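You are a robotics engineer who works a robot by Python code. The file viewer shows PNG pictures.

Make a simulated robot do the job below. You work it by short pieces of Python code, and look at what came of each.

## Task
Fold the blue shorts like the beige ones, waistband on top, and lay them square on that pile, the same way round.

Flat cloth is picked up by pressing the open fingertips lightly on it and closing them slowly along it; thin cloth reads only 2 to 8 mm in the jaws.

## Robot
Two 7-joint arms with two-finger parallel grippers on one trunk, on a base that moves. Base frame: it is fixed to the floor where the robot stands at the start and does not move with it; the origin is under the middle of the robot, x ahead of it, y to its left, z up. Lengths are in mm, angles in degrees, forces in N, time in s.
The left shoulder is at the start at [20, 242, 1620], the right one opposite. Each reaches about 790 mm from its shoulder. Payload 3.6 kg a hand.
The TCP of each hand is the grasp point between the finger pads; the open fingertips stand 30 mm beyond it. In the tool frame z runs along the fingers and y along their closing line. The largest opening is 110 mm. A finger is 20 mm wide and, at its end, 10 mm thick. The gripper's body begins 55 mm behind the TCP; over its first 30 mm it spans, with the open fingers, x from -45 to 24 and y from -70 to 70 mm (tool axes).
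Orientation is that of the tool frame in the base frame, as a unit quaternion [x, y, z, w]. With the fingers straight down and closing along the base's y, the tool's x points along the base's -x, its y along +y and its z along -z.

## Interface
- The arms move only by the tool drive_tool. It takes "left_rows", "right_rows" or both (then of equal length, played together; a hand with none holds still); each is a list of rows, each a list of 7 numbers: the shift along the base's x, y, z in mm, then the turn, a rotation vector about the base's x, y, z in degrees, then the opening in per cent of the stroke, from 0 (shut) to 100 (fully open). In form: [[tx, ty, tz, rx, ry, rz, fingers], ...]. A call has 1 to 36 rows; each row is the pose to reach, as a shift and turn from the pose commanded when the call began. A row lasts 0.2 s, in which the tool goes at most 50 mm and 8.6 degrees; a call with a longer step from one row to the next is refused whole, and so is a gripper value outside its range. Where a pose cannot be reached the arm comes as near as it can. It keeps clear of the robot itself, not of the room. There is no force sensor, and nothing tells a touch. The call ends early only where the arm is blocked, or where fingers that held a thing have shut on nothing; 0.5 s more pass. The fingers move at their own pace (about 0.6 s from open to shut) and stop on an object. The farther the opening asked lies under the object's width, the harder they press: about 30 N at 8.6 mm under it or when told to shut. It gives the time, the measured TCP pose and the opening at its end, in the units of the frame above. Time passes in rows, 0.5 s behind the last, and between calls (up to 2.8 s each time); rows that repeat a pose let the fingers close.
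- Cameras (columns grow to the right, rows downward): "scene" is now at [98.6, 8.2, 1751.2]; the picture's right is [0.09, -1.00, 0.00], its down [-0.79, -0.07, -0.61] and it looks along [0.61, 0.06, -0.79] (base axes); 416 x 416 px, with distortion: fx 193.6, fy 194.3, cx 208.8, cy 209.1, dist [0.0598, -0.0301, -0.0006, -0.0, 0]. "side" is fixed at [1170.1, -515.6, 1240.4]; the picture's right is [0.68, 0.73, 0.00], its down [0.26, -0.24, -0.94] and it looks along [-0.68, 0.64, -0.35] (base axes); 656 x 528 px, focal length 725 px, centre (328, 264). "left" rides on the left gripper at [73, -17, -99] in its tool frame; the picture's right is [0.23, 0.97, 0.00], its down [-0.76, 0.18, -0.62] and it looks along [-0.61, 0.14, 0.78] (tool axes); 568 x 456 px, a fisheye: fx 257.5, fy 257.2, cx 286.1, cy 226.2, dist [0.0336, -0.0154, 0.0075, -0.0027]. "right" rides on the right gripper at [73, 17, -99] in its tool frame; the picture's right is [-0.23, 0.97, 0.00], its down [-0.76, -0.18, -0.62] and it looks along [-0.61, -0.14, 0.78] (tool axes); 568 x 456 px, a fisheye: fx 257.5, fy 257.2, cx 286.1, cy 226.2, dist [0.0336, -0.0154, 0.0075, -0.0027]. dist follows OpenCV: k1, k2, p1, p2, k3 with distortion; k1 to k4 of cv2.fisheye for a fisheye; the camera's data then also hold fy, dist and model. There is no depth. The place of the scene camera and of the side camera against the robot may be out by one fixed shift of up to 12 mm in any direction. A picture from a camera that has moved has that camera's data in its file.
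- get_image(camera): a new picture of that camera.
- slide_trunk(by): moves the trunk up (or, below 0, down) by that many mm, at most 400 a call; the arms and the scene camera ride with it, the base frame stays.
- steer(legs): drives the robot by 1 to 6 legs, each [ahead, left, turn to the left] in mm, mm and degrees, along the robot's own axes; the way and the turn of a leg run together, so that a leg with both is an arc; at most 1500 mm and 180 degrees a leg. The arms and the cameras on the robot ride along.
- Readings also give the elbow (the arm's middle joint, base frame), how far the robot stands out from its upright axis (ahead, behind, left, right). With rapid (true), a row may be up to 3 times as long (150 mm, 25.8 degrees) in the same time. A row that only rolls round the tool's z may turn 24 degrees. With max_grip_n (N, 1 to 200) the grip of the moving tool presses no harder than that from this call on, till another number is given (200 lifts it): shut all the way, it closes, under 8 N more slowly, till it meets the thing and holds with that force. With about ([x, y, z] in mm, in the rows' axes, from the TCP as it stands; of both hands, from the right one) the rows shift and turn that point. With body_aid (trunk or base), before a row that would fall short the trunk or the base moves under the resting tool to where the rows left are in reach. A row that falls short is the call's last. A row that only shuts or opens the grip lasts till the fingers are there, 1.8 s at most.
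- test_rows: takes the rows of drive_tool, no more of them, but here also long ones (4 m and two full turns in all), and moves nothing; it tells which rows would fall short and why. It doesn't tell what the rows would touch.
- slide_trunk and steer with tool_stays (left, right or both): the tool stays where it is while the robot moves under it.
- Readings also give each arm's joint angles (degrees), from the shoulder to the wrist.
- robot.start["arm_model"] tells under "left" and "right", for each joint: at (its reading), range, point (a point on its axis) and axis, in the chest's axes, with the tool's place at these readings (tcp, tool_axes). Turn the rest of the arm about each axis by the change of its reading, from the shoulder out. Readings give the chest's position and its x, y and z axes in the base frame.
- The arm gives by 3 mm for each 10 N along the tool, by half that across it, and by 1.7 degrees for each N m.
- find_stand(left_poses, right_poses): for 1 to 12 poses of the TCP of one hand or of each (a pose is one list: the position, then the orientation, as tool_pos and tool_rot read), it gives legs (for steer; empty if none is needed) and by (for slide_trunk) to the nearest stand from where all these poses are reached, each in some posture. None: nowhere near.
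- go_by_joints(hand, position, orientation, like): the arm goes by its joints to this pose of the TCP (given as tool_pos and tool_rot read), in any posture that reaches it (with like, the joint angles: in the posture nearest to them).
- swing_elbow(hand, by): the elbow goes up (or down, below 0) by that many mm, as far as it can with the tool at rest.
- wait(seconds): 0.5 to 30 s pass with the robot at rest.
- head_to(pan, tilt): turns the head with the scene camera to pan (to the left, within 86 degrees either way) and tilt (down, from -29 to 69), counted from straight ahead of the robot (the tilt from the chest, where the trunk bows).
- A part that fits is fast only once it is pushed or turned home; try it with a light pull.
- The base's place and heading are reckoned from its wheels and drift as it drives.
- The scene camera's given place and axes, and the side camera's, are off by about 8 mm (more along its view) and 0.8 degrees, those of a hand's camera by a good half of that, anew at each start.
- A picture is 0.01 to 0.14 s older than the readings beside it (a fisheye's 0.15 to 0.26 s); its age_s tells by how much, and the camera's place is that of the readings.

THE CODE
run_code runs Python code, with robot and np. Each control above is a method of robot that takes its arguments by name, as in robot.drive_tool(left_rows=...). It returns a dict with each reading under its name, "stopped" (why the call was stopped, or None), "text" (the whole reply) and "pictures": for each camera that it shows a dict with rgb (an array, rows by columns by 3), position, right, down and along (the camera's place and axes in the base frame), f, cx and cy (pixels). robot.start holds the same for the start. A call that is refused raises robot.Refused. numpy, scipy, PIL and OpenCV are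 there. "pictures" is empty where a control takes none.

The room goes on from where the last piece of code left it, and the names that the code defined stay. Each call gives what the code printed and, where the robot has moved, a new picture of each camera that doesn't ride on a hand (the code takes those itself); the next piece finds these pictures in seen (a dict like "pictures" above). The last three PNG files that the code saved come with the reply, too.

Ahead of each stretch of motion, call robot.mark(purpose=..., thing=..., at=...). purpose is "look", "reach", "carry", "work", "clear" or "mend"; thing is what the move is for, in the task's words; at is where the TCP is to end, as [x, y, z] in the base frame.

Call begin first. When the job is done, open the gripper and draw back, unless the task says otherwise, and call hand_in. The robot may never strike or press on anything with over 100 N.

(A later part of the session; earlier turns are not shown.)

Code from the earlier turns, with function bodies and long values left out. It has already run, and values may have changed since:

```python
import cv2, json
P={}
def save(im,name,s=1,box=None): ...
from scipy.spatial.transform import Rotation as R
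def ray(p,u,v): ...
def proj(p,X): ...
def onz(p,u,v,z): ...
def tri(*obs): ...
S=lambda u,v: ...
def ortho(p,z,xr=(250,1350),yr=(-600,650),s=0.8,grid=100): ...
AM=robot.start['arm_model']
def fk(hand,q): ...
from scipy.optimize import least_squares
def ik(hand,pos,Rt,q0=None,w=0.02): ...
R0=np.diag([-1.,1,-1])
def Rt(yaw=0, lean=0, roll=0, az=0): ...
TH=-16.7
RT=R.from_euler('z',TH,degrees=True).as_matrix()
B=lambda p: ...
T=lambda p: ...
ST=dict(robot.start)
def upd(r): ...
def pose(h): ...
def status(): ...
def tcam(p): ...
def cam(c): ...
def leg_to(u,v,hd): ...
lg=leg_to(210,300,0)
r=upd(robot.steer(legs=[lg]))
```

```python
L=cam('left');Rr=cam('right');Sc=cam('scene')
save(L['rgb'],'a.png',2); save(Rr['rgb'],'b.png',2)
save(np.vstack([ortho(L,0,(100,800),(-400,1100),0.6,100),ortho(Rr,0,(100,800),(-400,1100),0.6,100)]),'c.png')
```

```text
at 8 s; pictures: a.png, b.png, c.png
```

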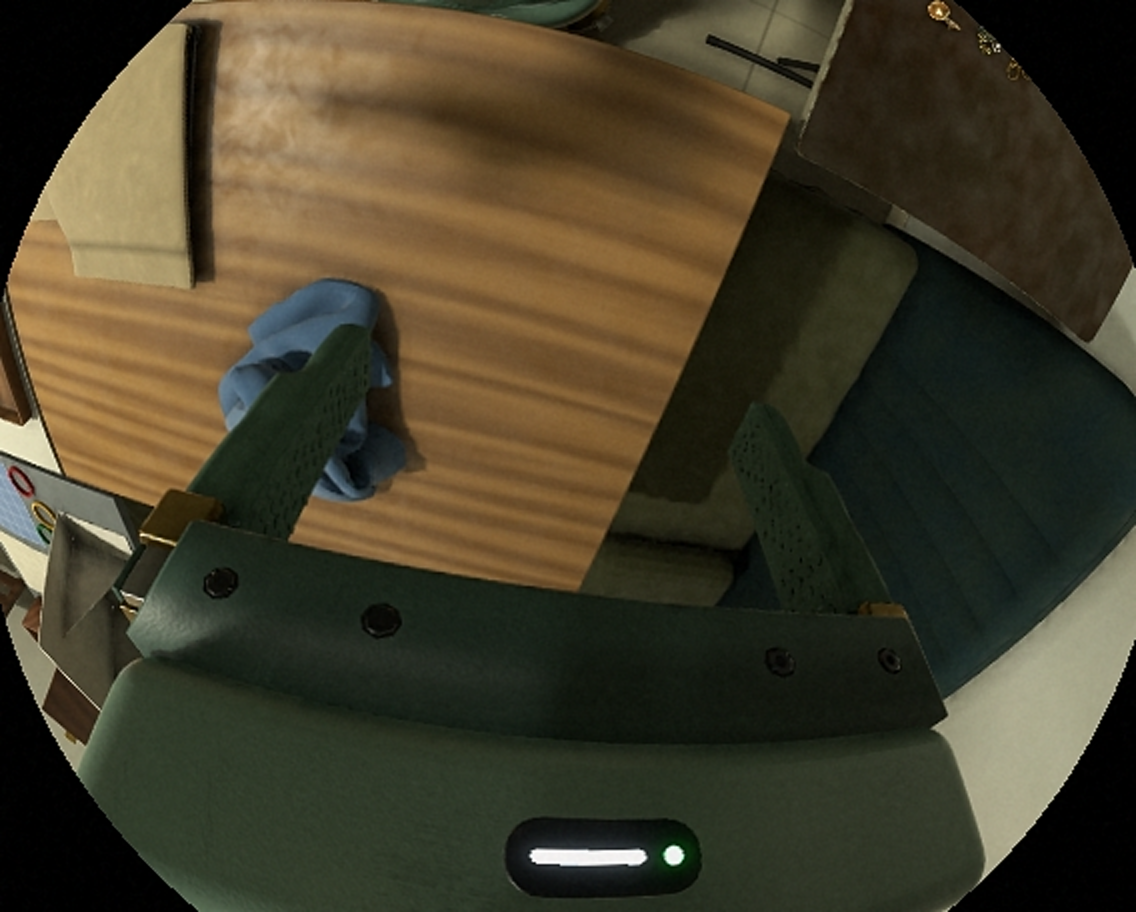

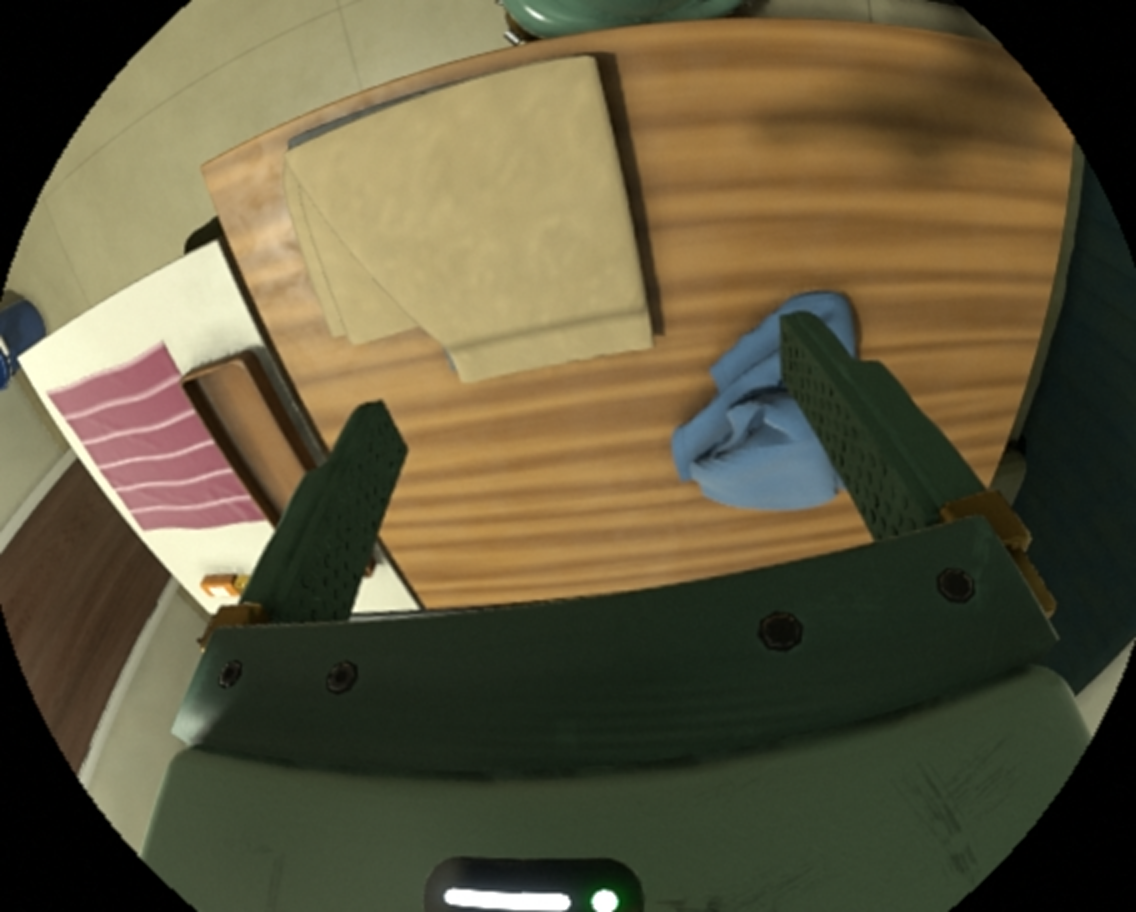

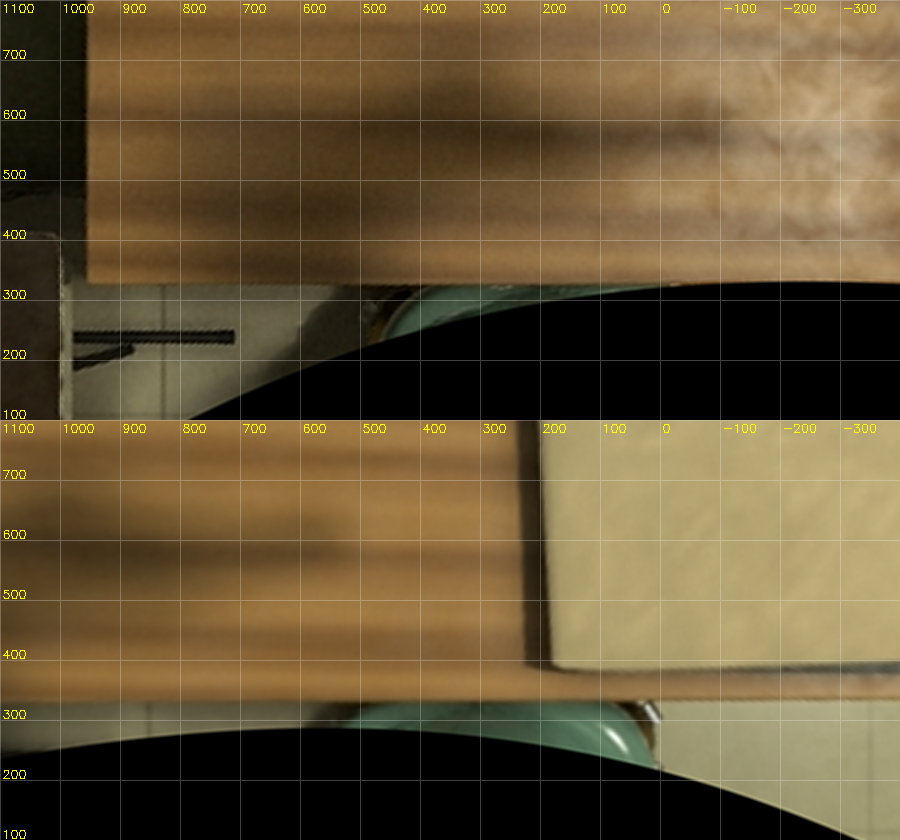

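```python
from scipy.spatial.transform import Slerp, RotationSpline
from scipy.interpolate import PchipInterpolator
CMD={}
def sync(hs=('left','right')):
    for h in hs:
        p,Rm=pose(h); g=CMD[h][2] if h in CMD else 100.
        CMD[h]=(p,Rm,g)
sync()
def build(wps,speed=40,rs=7,n=None,ease=True):
    # wps: {hand:[(pos,R,grip),...]} (None = keep); same count for both hands
    full={}
    for h,l in wps.items():
        cur=CMD[h]; L_=[cur]
        for w in l:
            cur=(np.array(w[0],float) if w[0] is not None else cur[0], w[1] if w[1] is not None else cur[1], w[2] if w[2] is not None else cur[2]); L_.append(cur)
        full[h]=L_
    m=len(next(iter(full.values())))
    seg=np.zeros(m-1)
    for h,L_ in full.items():
        for i in range(m-1):
            seg[i]=max(seg[i],np.linalg.norm(L_[i+1][0]-L_[i][0])/speed,np.degrees(R.from_matrix(L_[i+1][1]@L_[i][1].T).magnitude())/rs,0.3)
    tk=np.r_[0,np.cumsum(seg)]
    N=n or int(np.ceil(tk[-1]+(1.2 if ease else 0)))
    while True:
        if ease and N>=4:
            w=np.ones(N); w[0]=w[-1]=0.45
            if N>=8: w[1]=w[-2]=0.85
        else: w=np.ones(N)
        ts=np.minimum(np.cumsum(w)/w.sum()*tk[-1],tk[-1])
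        out={};ok=True
        for h,L_ in full.items():
            ps=PchipInterpolator(tk,np.array([a[0] for a in L_]))(ts)
            Rs=Slerp(tk,R.from_matrix([a[1] for a in L_]))(ts).as_matrix()
            gs=np.interp(ts,tk,[a[2] for a in L_])
            out[h]=list(zip(ps,Rs,gs))
            pp=np.vstack([L_[0][0],ps]); RR=R.from_matrix(np.concatenate([L_[0][1][None],Rs]))
            if np.linalg.norm(np.diff(pp,axis=0),axis=1).max()>49 or np.degrees((RR[1:]*RR[:-1].inv()).magnitude()).max()>8.4: ok=False
        if ok: return out
        N+=1
def torows(tr):
    kw={}
    for h,l in tr.items():
        p0,Rc,_=CMD[h]
        kw[h+'_rows']=[[*map(float,B(p-p0)),*map(float,B(np.degrees(R.from_matrix(Rm@Rc.T).as_rotvec()))),float(np.clip(g,0,100))] for p,Rm,g in l]
    return kw
def test(tr):
    n=len(next(iter(tr.values()))); idx=np.unique(np.linspace(0,n-1,min(n,36)).round().astype(int))
    r=robot.test_rows(**torows({h:[l[i] for i in idx] for h,l in tr.items()})); print(r['text']); return r
def play(tr,**k):
    n=len(next(iter(tr.values())))
    for i in range(0,n,36):
        part={h:l[i:i+36] for h,l in tr.items()}
        r=upd(robot.drive_tool(**torows(part),**k))
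        for h,l in part.items(): CMD[h]=l[-1]
        if r['stopped']:
            print('STOPPED',r['text']); sync(tuple(part)); break
    return r
def trunk(by,**k):
    old={h:pose(h) for h in('left','right')}
    r=upd(robot.slide_trunk(by=by,**k))
    if r['stopped']: print(r['text'])
    sync(); return r
robot.mark(purpose='reach',thing='blue shorts',at=B([700,170,1000]).tolist())
trunk(-170); status()
tr=build({'left':[([680,430,1000],Rt(-35,10,az=-35),100)],'right':[([680,170,1000],Rt(35,10,az=35),100)]})
test(tr)
```

```text
t 10.5 stopped None base uv [173. 260.] hd 2.8 chest z 1449.6
left [560.4 503.6 974.3] z [-0.   -0.01 -1.  ] y [-0.05  1.   -0.01] w 109.9 q [10.8, 0.3, -2.8, 89.1, 44.1, -123.5, 46.0] elb [ 272.  505. 1148.]
right [558.5 100.6 984.4] z [ 0.01  0.   -1.  ] y [-0.04  1.    0.  ] w 109.9 q [7.9, -0.2, -11.7, 94.8, 46.3, -126.8, 56.8] elb [ 278.   29. 1144.]
every row is in reach
at 10 s; pictures: scene, side
```

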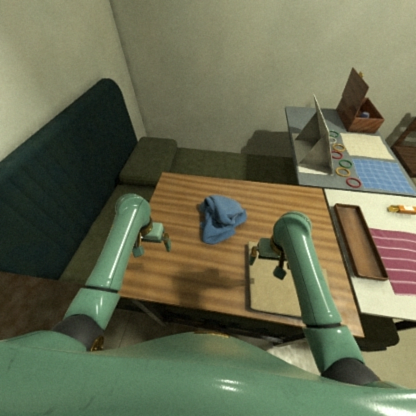

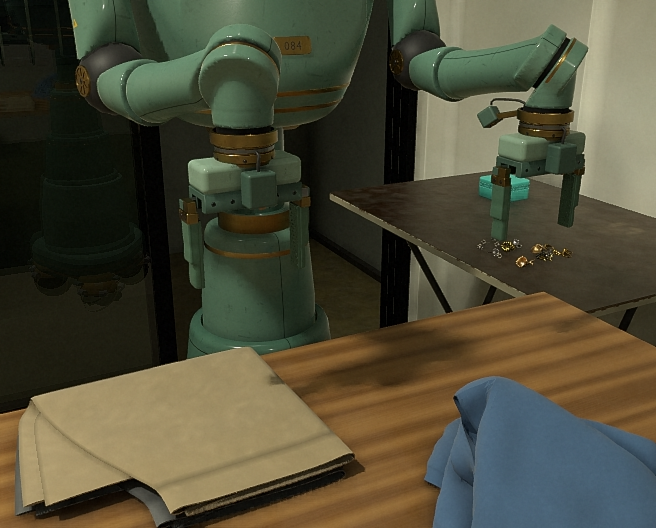

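```python
P1={c:cam(c) for c in('left','right','scene','side')}
play(tr); trunk(-200,tool_stays='both'); status()
L=cam('left');Rr=cam('right');Sc=cam('scene')
P2={'left':L,'right':Rr,'scene':Sc}
save(L['rgb'],'a.png',3.5,(130,90,450,330)); save(Rr['rgb'],'b.png',3.5,(130,90,450,330))
save(ortho(Sc,800,(400,1150),(-300,750),1.0),'c.png')
```

```text
t 15.1 stopped None base uv [173. 260.] hd 2.8 chest z 1300.0
left [ 680.1  430.1 1000.2] z [ 0.14 -0.09 -0.99] y [0.57 0.82 0.  ] w 109.9 q [35.4, -9.5, -3.6, 91.3, 63.7, -154.1, 34.8] elb [ 397.  458. 1053.]
right [679.9 170.4 999.9] z [ 0.14  0.1  -0.98] y [-0.57  0.82  0.  ] w 109.9 q [34.1, -9.4, -10.8, 92.9, 65.6, -153.6, 46.5] elb [ 407.   85. 1049.]
at 15 s; pictures: scene, side, a.png, b.png, c.png
```

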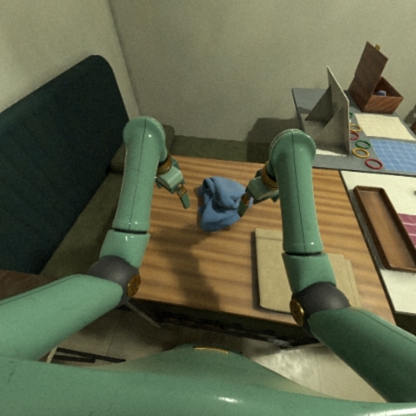

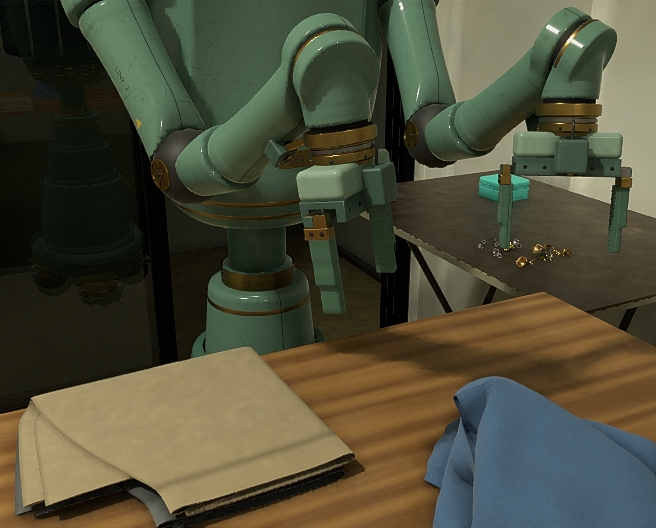

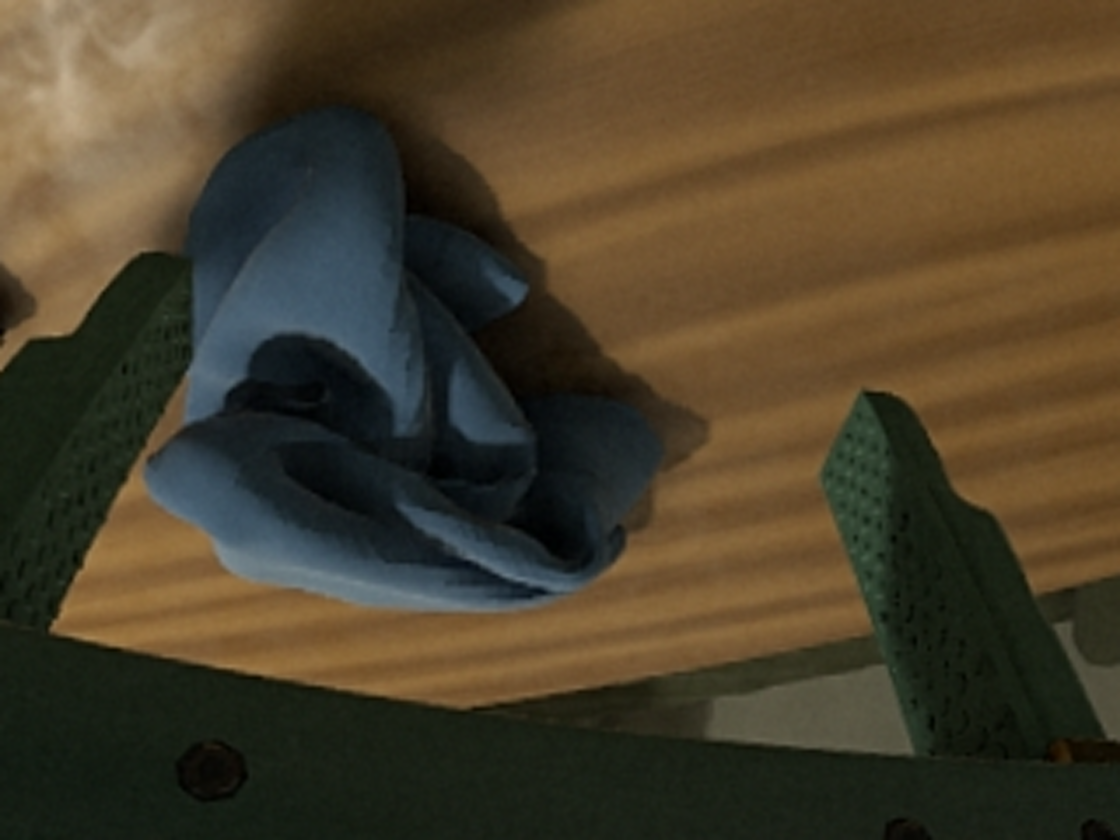

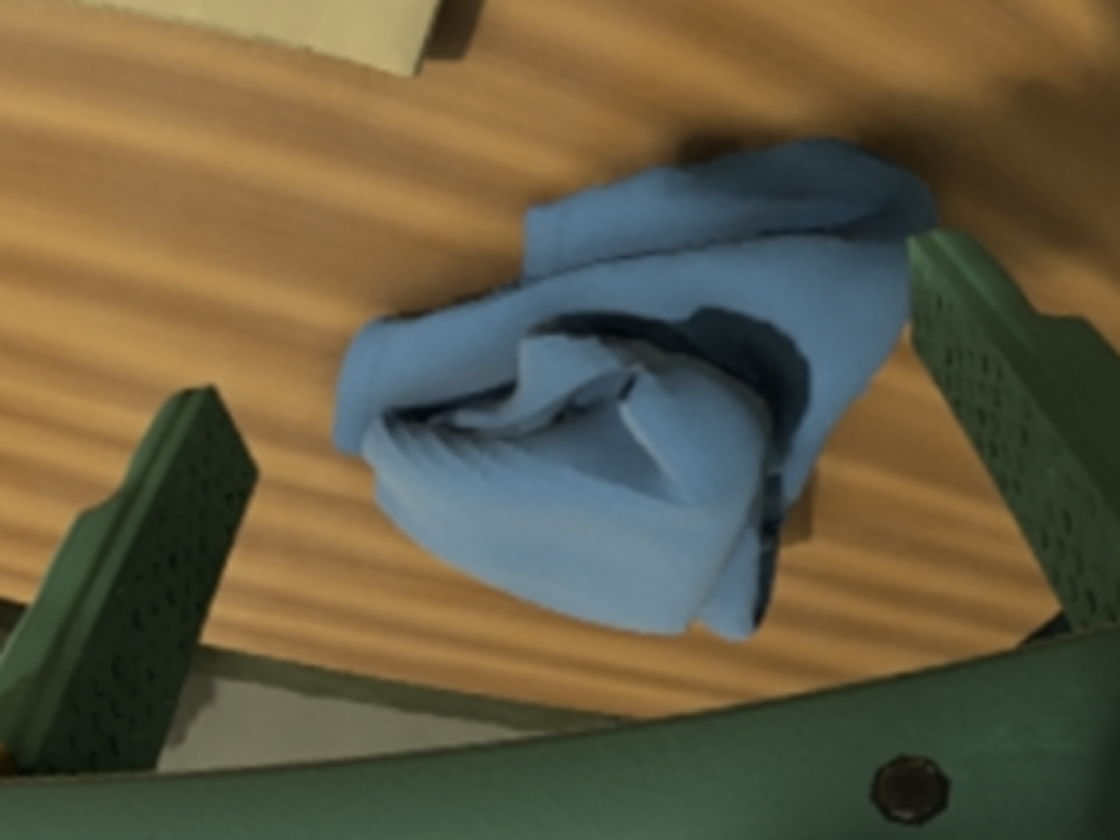

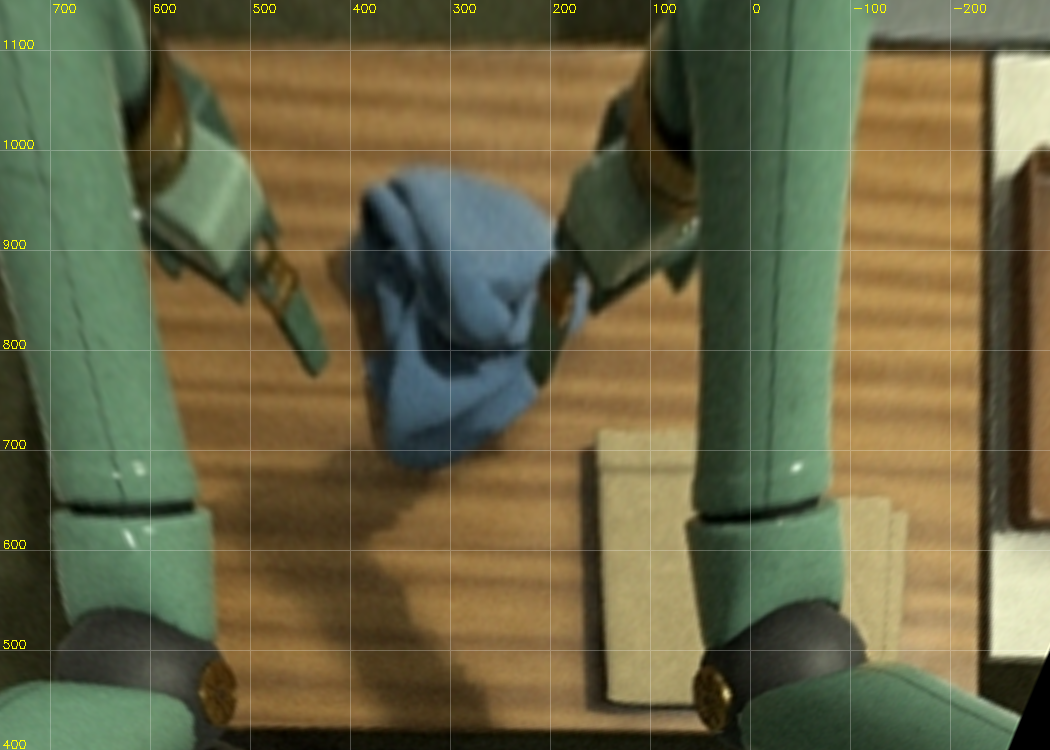

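```python
def avg(c,n=5):
    ps=[cam(c) for _ in range(n)]
    p=dict(ps[0]); p['rgb']=np.mean([q['rgb'].astype(np.float32) for q in ps],0).round().astype(np.uint8); return p
def enh(im,g=0.7,sh=1.0,lo=1,hi=99.5):
    a=im.astype(np.float32)
    a=a+sh*(a-cv2.GaussianBlur(a,(0,0),1.5))
    l,h=np.percentile(a,lo),np.percentile(a,hi)
    return (np.clip((a-l)/(h-l),0,1)**g*255).astype(np.uint8)
def crop(p,box,s,g=0.8,sh=1.0,tick=20):
    a=enh(p['rgb'][box[1]:box[3],box[0]:box[2]],g,sh)
    a=cv2.resize(a,None,fx=s,fy=s,interpolation=cv2.INTER_CUBIC)
    for x in range((box[0]//tick+1)*tick,box[2],tick):
        c=int((x-box[0]+.5)*s); cv2.line(a,(c,0),(c,8),(255,255,0),1); cv2.putText(a,str(x),(c-12,20),0,.4,(255,255,0),1)
    for y in range((box[1]//tick+1)*tick,box[3],tick):
        c=int((y-box[1]+.5)*s); cv2.line(a,(0,c),(8,c),(255,255,0),1); cv2.putText(a,str(y),(10,c+4),0,.4,(255,255,0),1)
    return a
L=avg('left');Rr=avg('right');Sd=avg('side')
print(ST['time'])
save(crop(L,(160,110,340,275),6,0.6),'a.png'); save(crop(Rr,(215,115,410,285),6,1.0),'b.png'); save(crop(Sd,(410,360,656,528),4.5,1.0),'c.png')
```

```text
15.1
at 15 s; pictures: a.png, b.png, c.png
```

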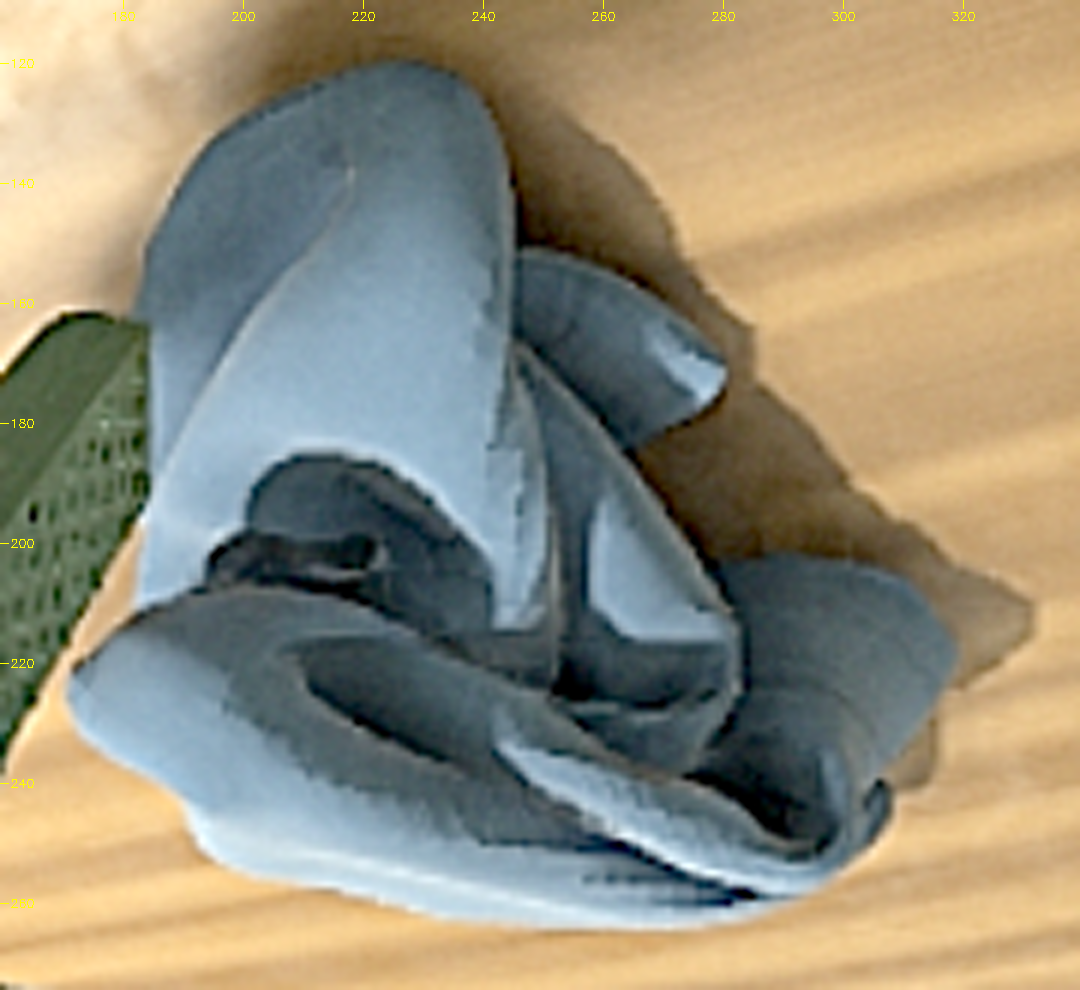

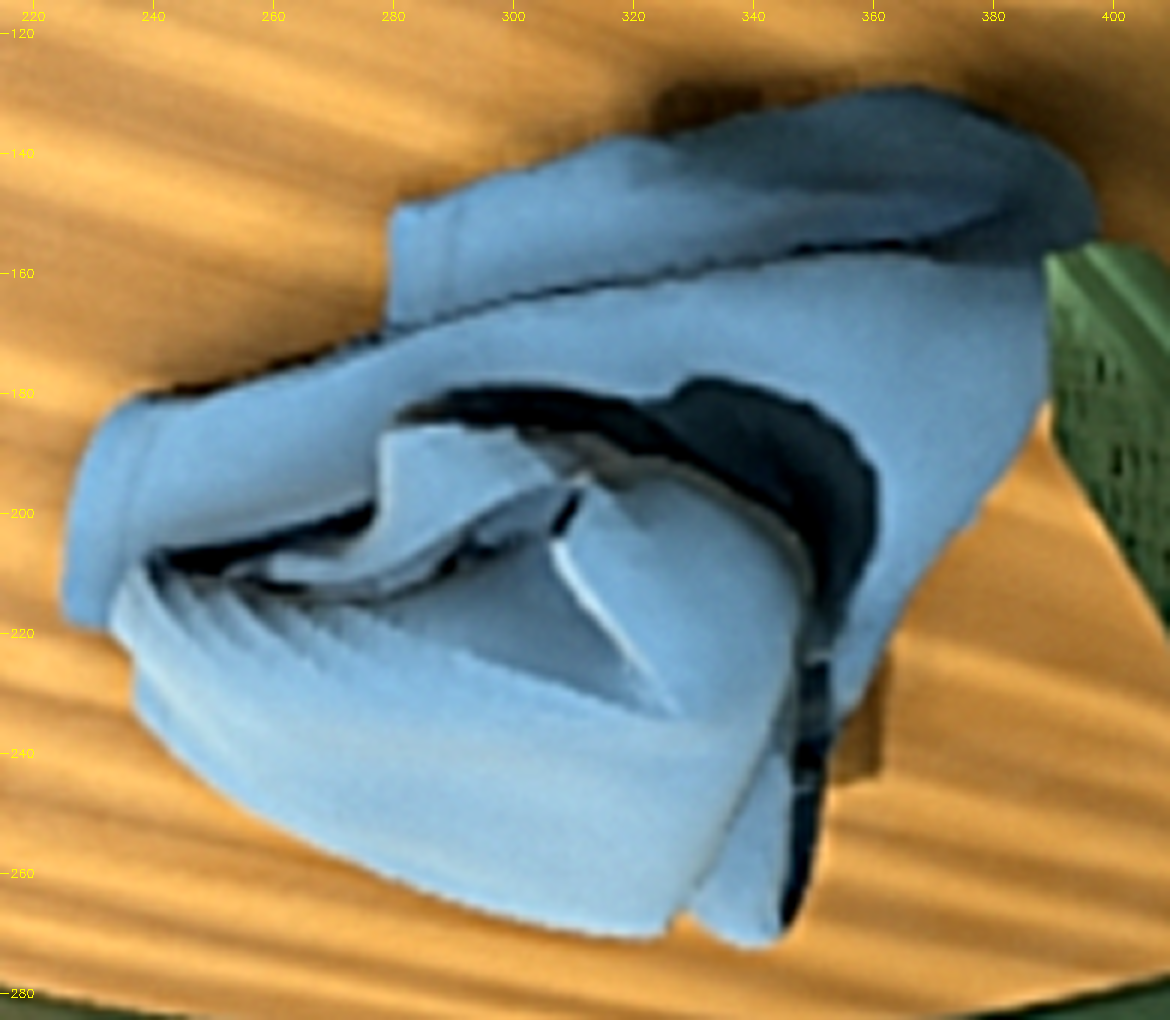

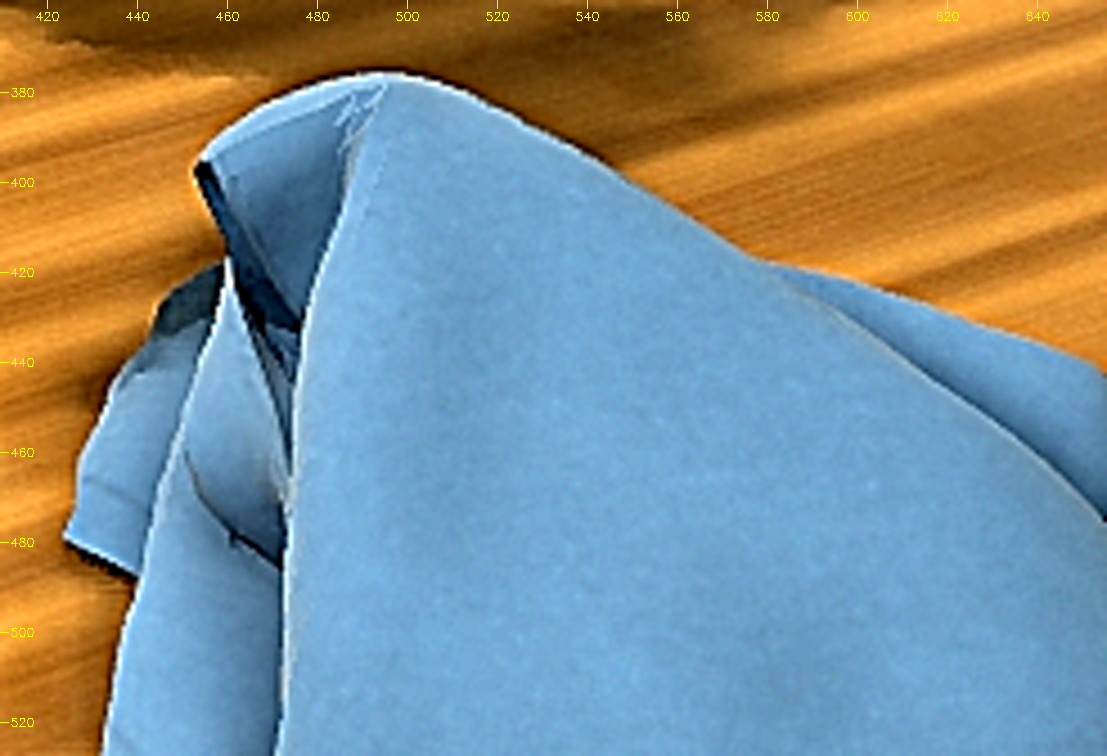

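```python
save(crop(P1['left'],(60,170,240,310),6,0.6),'a.png')
save(ortho(L,790,(650,1000),(150,500),3,50),'b.png')
save(ortho(P1['left'],790,(650,1000),(150,500),3,50),'c.png')
print('hem corner',tri((Rr,280,148.5),(Sd,423.5,479)))
print('top',tri((Rr,312,194),(Sd,453,397)), tri((Rr,278,187),(Sd,460,417)))
```

```text
hem corner (array([763.4, 203.6, 778.7]), [2.7, 2.7])
top (array([758.4, 237.9, 863.5]), [3.7, 3.7]) (array([780.9, 216. , 851.1]), [10.5, 10.5])
at 15 s; pictures: a.png, b.png, c.png
```

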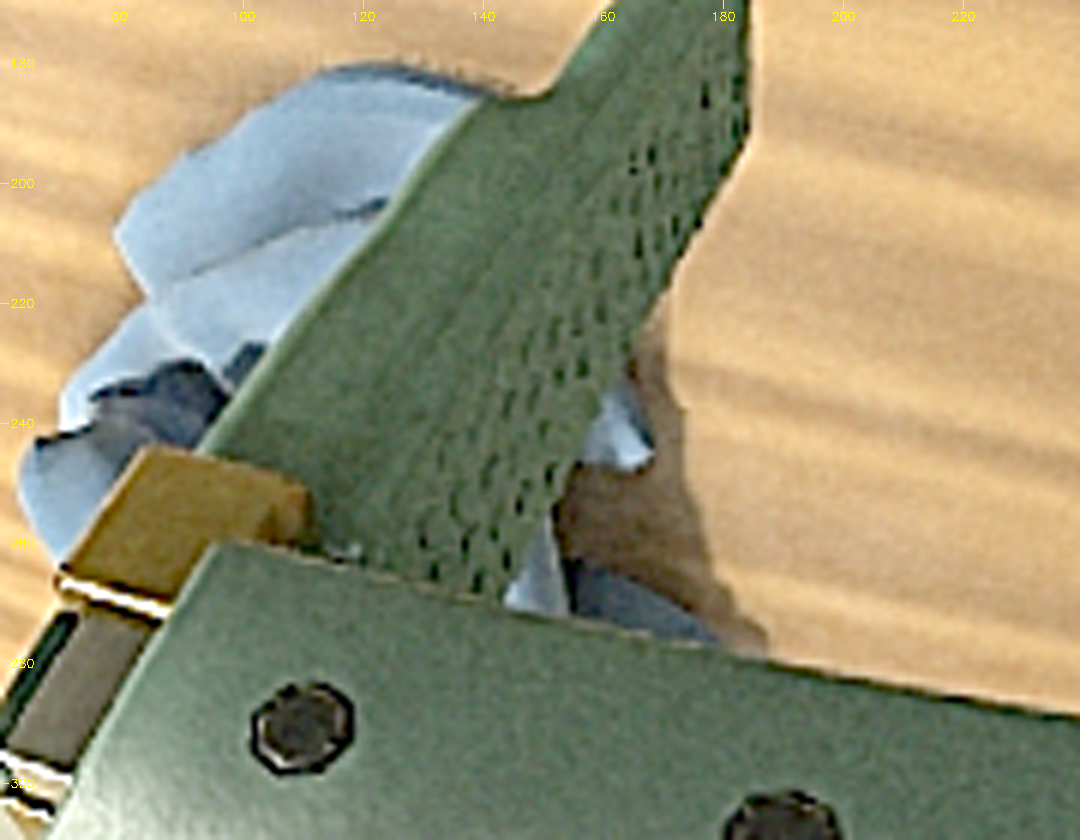

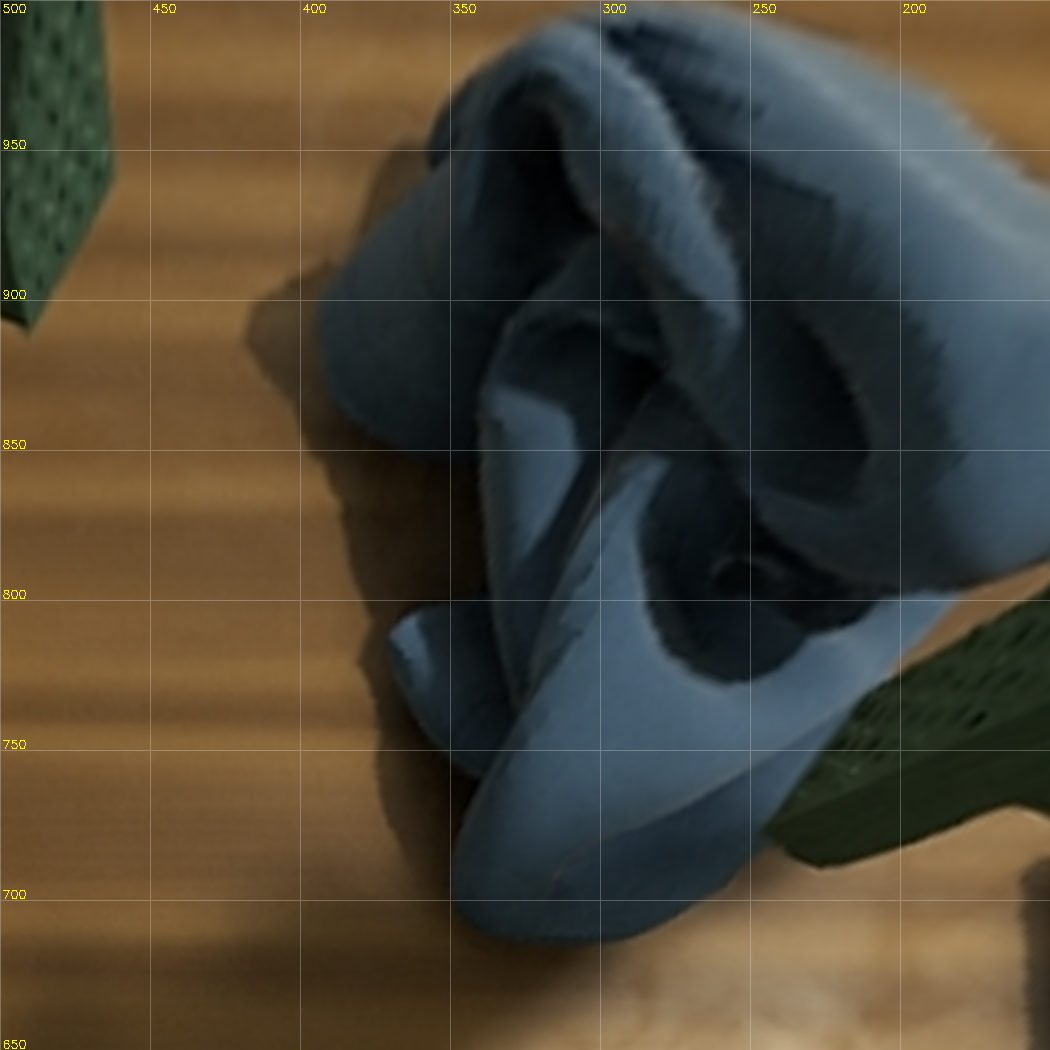

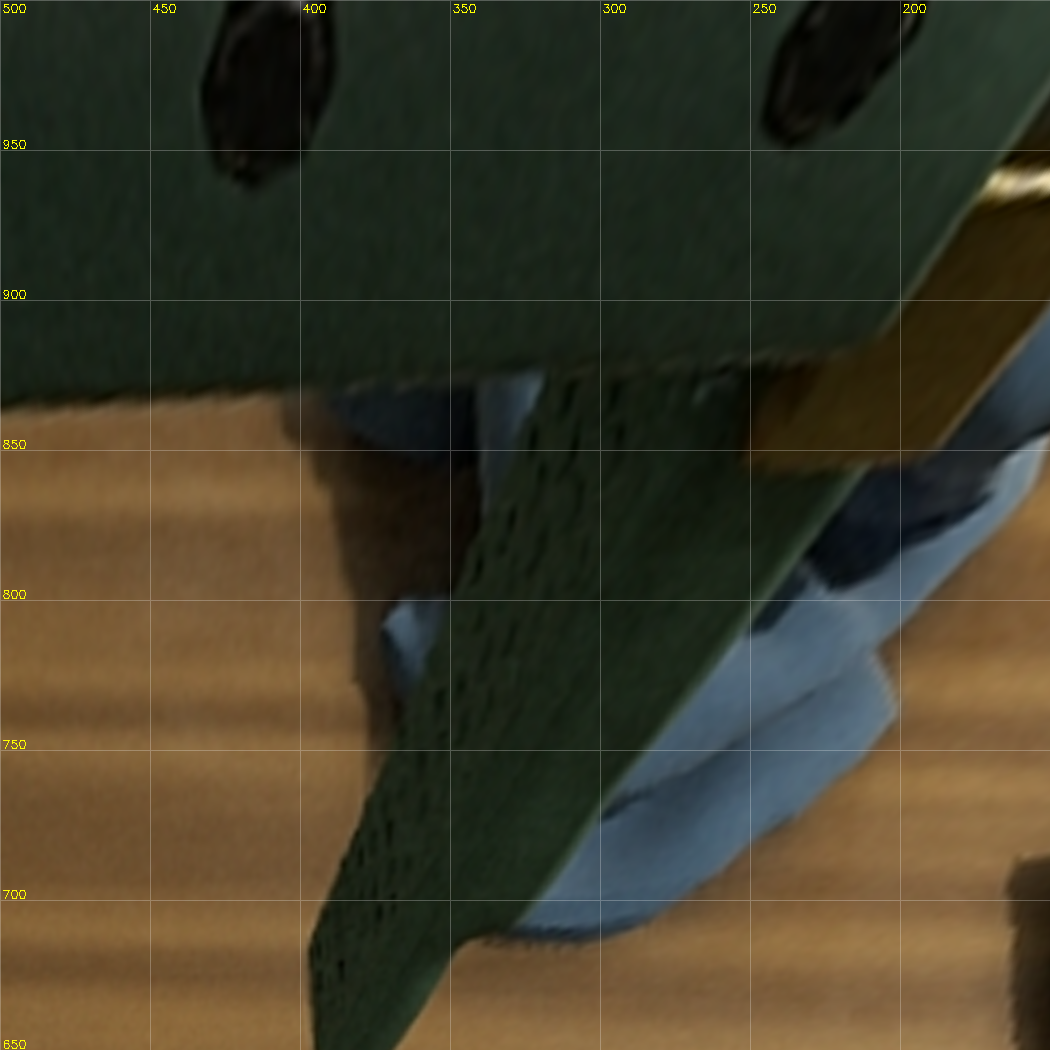

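```python
L=avg('left',12)
def crop2(p,box,s,lo,hi,ch=2):
    a=p['rgb'][box[1]:box[3],box[0]:box[2]].astype(np.float32).mean(-1)
    a=np.clip((a-lo)/(hi-lo),0,1)*255
    a=cv2.resize(a.astype(np.uint8),None,fx=s,fy=s,interpolation=cv2.INTER_CUBIC)
    return np.dstack([a]*3)
print(L['rgb'][160,255],L['rgb'][215,300])
save(crop2(L,(235,140,330,255),9,20,60),'a.png')
```

```text
[17 25 30] [26 34 35]
at 15 s; pictures: a.png
```

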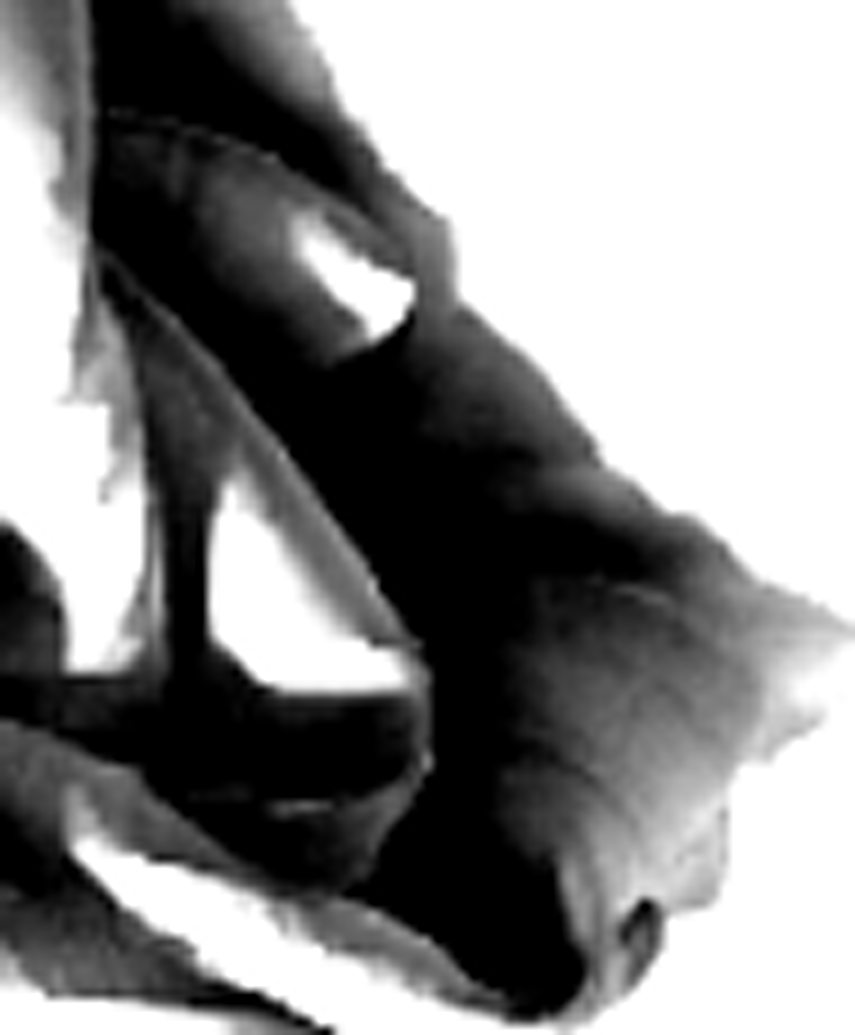

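```python
def chest():
    return T(ST['chest position']), RT.T@np.array(ST['chest axes']).T
def ikT(h,p,Rm,zc=None,q0=None,base=None):
    c,Rc=chest()
    if base is not None:
        c=np.array([base[0],base[1],c[2]]); Rc=R.from_euler('z',base[2],degrees=True).as_matrix()
    if zc is not None: c=np.array([c[0],c[1],zc])
    q,e,er,el=ik(h,Rc.T@(np.array(p,float)-c),Rc.T@Rm,ST[h+'_joint angles'] if q0 is None else q0)
    return q.round(),round(e,1),round(er,1),(Rc@el+c).round()
print(chest())
Sc=avg('scene',8)
save(crop(Sc,(185,165,260,240),12,0.7,tick=10),'a.png')
for zc in(1200,1150,1100,1050):
    for lean in(35,45,50):
        Rm=Rt(-10,lean,az=-10); tip=np.array([872,380,783.]); 
        print(zc,lean,ikT('left',tip-30*Rm[:,2]+[0,0,10*np.sin(np.radians(lean))],Rm,zc))
```

```text
(array([ 199.77039226,  260.49307164, 1300.        ]), array([[ 0.99685711, -0.04497354,  0.06551528],
       [ 0.044849  ,  0.99901222,  0.00295097],
       [-0.0656    ,  0.        ,  0.9978    ]]))
1200 35 (array([ 57.,  -6., -25.,  30.,  27., -55.,  22.]), np.float64(0.1), np.float64(0.0), array([ 474.,  468., 1037.]))
1200 45 (array([ 47.,  -4., -24.,  44.,  19., -49.,  22.]), np.float64(0.0), np.float64(0.0), array([443., 481., 992.]))
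1200 50 (array([ 44.,  -3., -23.,  48.,  15., -43.,  22.]), np.float64(0.0), np.float64(0.0), array([430., 484., 979.]))
1150 35 (array([ 55.,  -5., -21.,  45.,  29., -70.,  26.]), np.float64(0.0), np.float64(0.0), array([468., 476., 975.]))
1150 45 (array([ 46.,  -3., -21.,  56.,  22., -61.,  25.]), np.float64(0.0), np.float64(0.0), array([440., 485., 939.]))
1150 50 (array([ 43.,  -3., -21.,  59.,  19., -55.,  24.]), np.float64(0.0), np.float64(0.0), array([428., 488., 926.]))
1100 35 (array([ 56.,  -5., -19.,  53.,  31., -81.,  30.]), np.float64(0.0), np.float64(0.0), array([471., 476., 930.]))
1100 45 (array([ 48.,  -3., -19.,  63.,  26., -72.,  28.]), np.float64(0.0), np.float64(0.0), array([445., 485., 894.]))
1100 50 (array([ 44.,  -3., -20.,  67.,  22., -66.,  26.]), np.float64(0.0), np.float64(0.0), array([432., 488., 880.]))
1050 35 (array([ 58.,  -6., -17.,  57.,  34., -91.,  33.]), np.float64(0.0), np.float64(0.0), array([478., 474., 892.]))
1050 45 (array([ 50.,  -4., -18.,  68.,  29., -82.,  30.]), np.float64(0.0), np.float64(0.0), array([454., 483., 856.]))
1050 50 (array([ 47.,  -3., -18.,  72.,  26., -76.,  29.]), np.float64(0.0), np.float64(0.0), array([442., 486., 841.]))
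at 15 s; pictures: a.png
```

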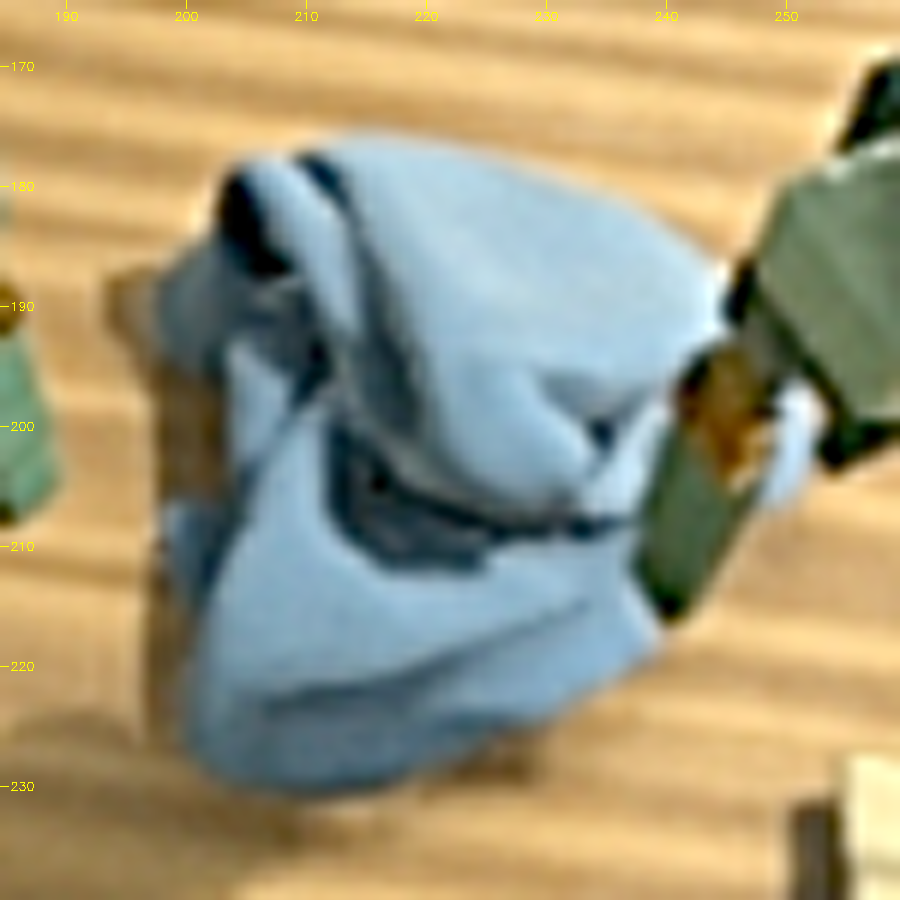

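```python
robot.mark(purpose='reach',thing='waistband corner of the blue shorts',at=B([860,385,812]).tolist())
tr=build({'left':[([810,405,930],Rt(-15,25,az=-15),65)],'right':[([680,110,1010],Rt(35,35,az=35),100)]})
r=test(tr)
if 'every row' in r['text']:
    play(tr); trunk(-90,tool_stays='both'); status(); print(chest())
    L=avg('left');Rr=avg('right');Sc=avg('scene')
    save(crop(L,(130,40,450,320),3.5,0.55),'a.png')
```

```text
every row is in reach
t 18.5 stopped None base uv [173. 260.] hd 2.8 chest z 1209.5
left [810.4 405.1 929.3] z [ 0.41 -0.11 -0.9 ] y [0.26 0.96 0.  ] w 71.0 q [50.7, -4.6, -12.9, 73.1, 43.0, -110.6, 33.4] elb [ 466.  483. 1001.]
right [ 680.5  109.9 1009.8] z [ 0.47  0.33 -0.82] y [-0.57  0.82  0.  ] w 109.9 q [33.6, 6.9, -6.8, 122.1, 85.9, -147.6, 51.0] elb [417.  -5. 942.]
(array([ 222.49001621,  261.67149766, 1209.5       ]), array([[ 9.90679139e-01, -4.49735434e-02,  1.28492321e-01],
       [ 4.45615682e-02,  9.99012222e-01,  5.66244824e-03],
       [-1.28600000e-01,  1.00000000e-04,  9.91700000e-01]]))
at 18 s; pictures: scene, side, a.png
```

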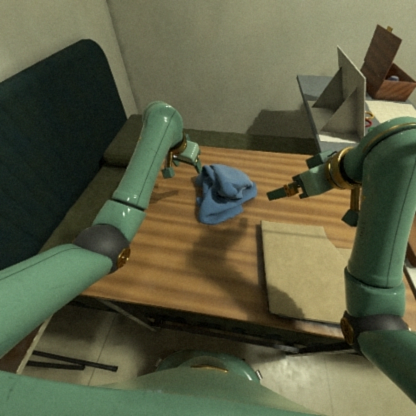

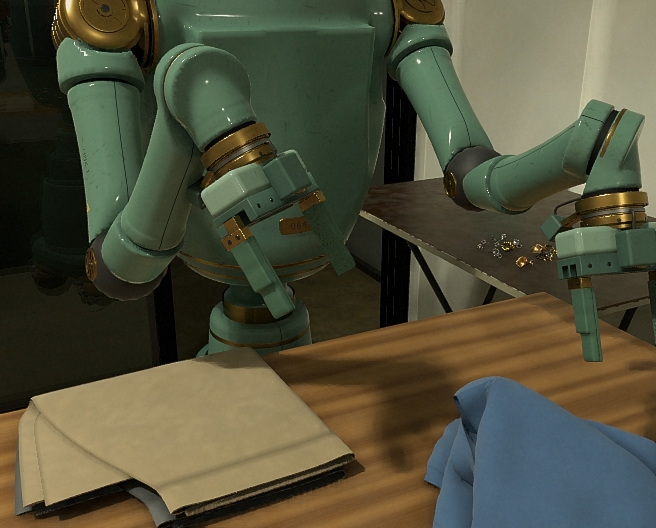

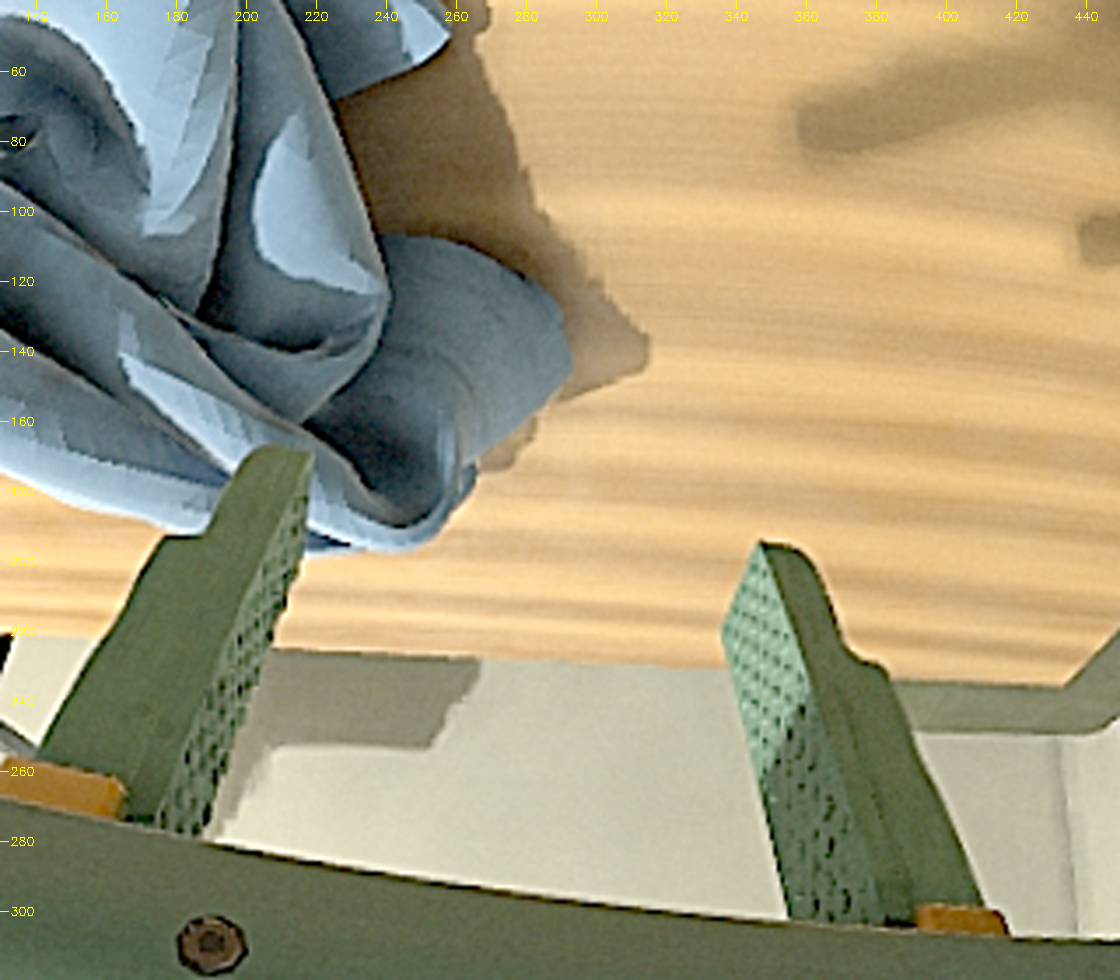

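```python
L2=P2['left']
print('corner',tri((L,292.5,140),(L2,319,218)))
print('shadow tip',tri((L,314.5,139),(L2,331.5,212)))
print('small tip',tri((L,258,49),(L2,280,171.5)))
print('fold tip',tri((L,240,124),(L2,281,213)))
print('notch',tri((L,264,173),(L2,305,240)))
print('notch2',tri((L,239,107),(L2,279,203)))
save(crop2(L,(205,90,310,200),9,15,75),'a.png')
save(crop2(L,(170,0,290,90),9,10,75),'b.png')
save(ortho(L,795,(700,1000),(200,500),3.3,50),'c.png')
```

```text
corner (array([886.8, 395.5, 797.5]), [2.2, 2.2])
shadow tip (array([888.9, 417.1, 790.6]), [0.8, 0.8])
small tip (array([785.3, 372.1, 795.4]), [0.8, 0.8])
fold tip (array([863.1, 342.4, 794.8]), [2.1, 2.1])
notch (array([893.5, 370.2, 833.6]), [0.3, 0.3])
notch2 (array([864.1, 335.7, 766.6]), [0.9, 0.9])
at 18 s; pictures: a.png, b.png, c.png
```

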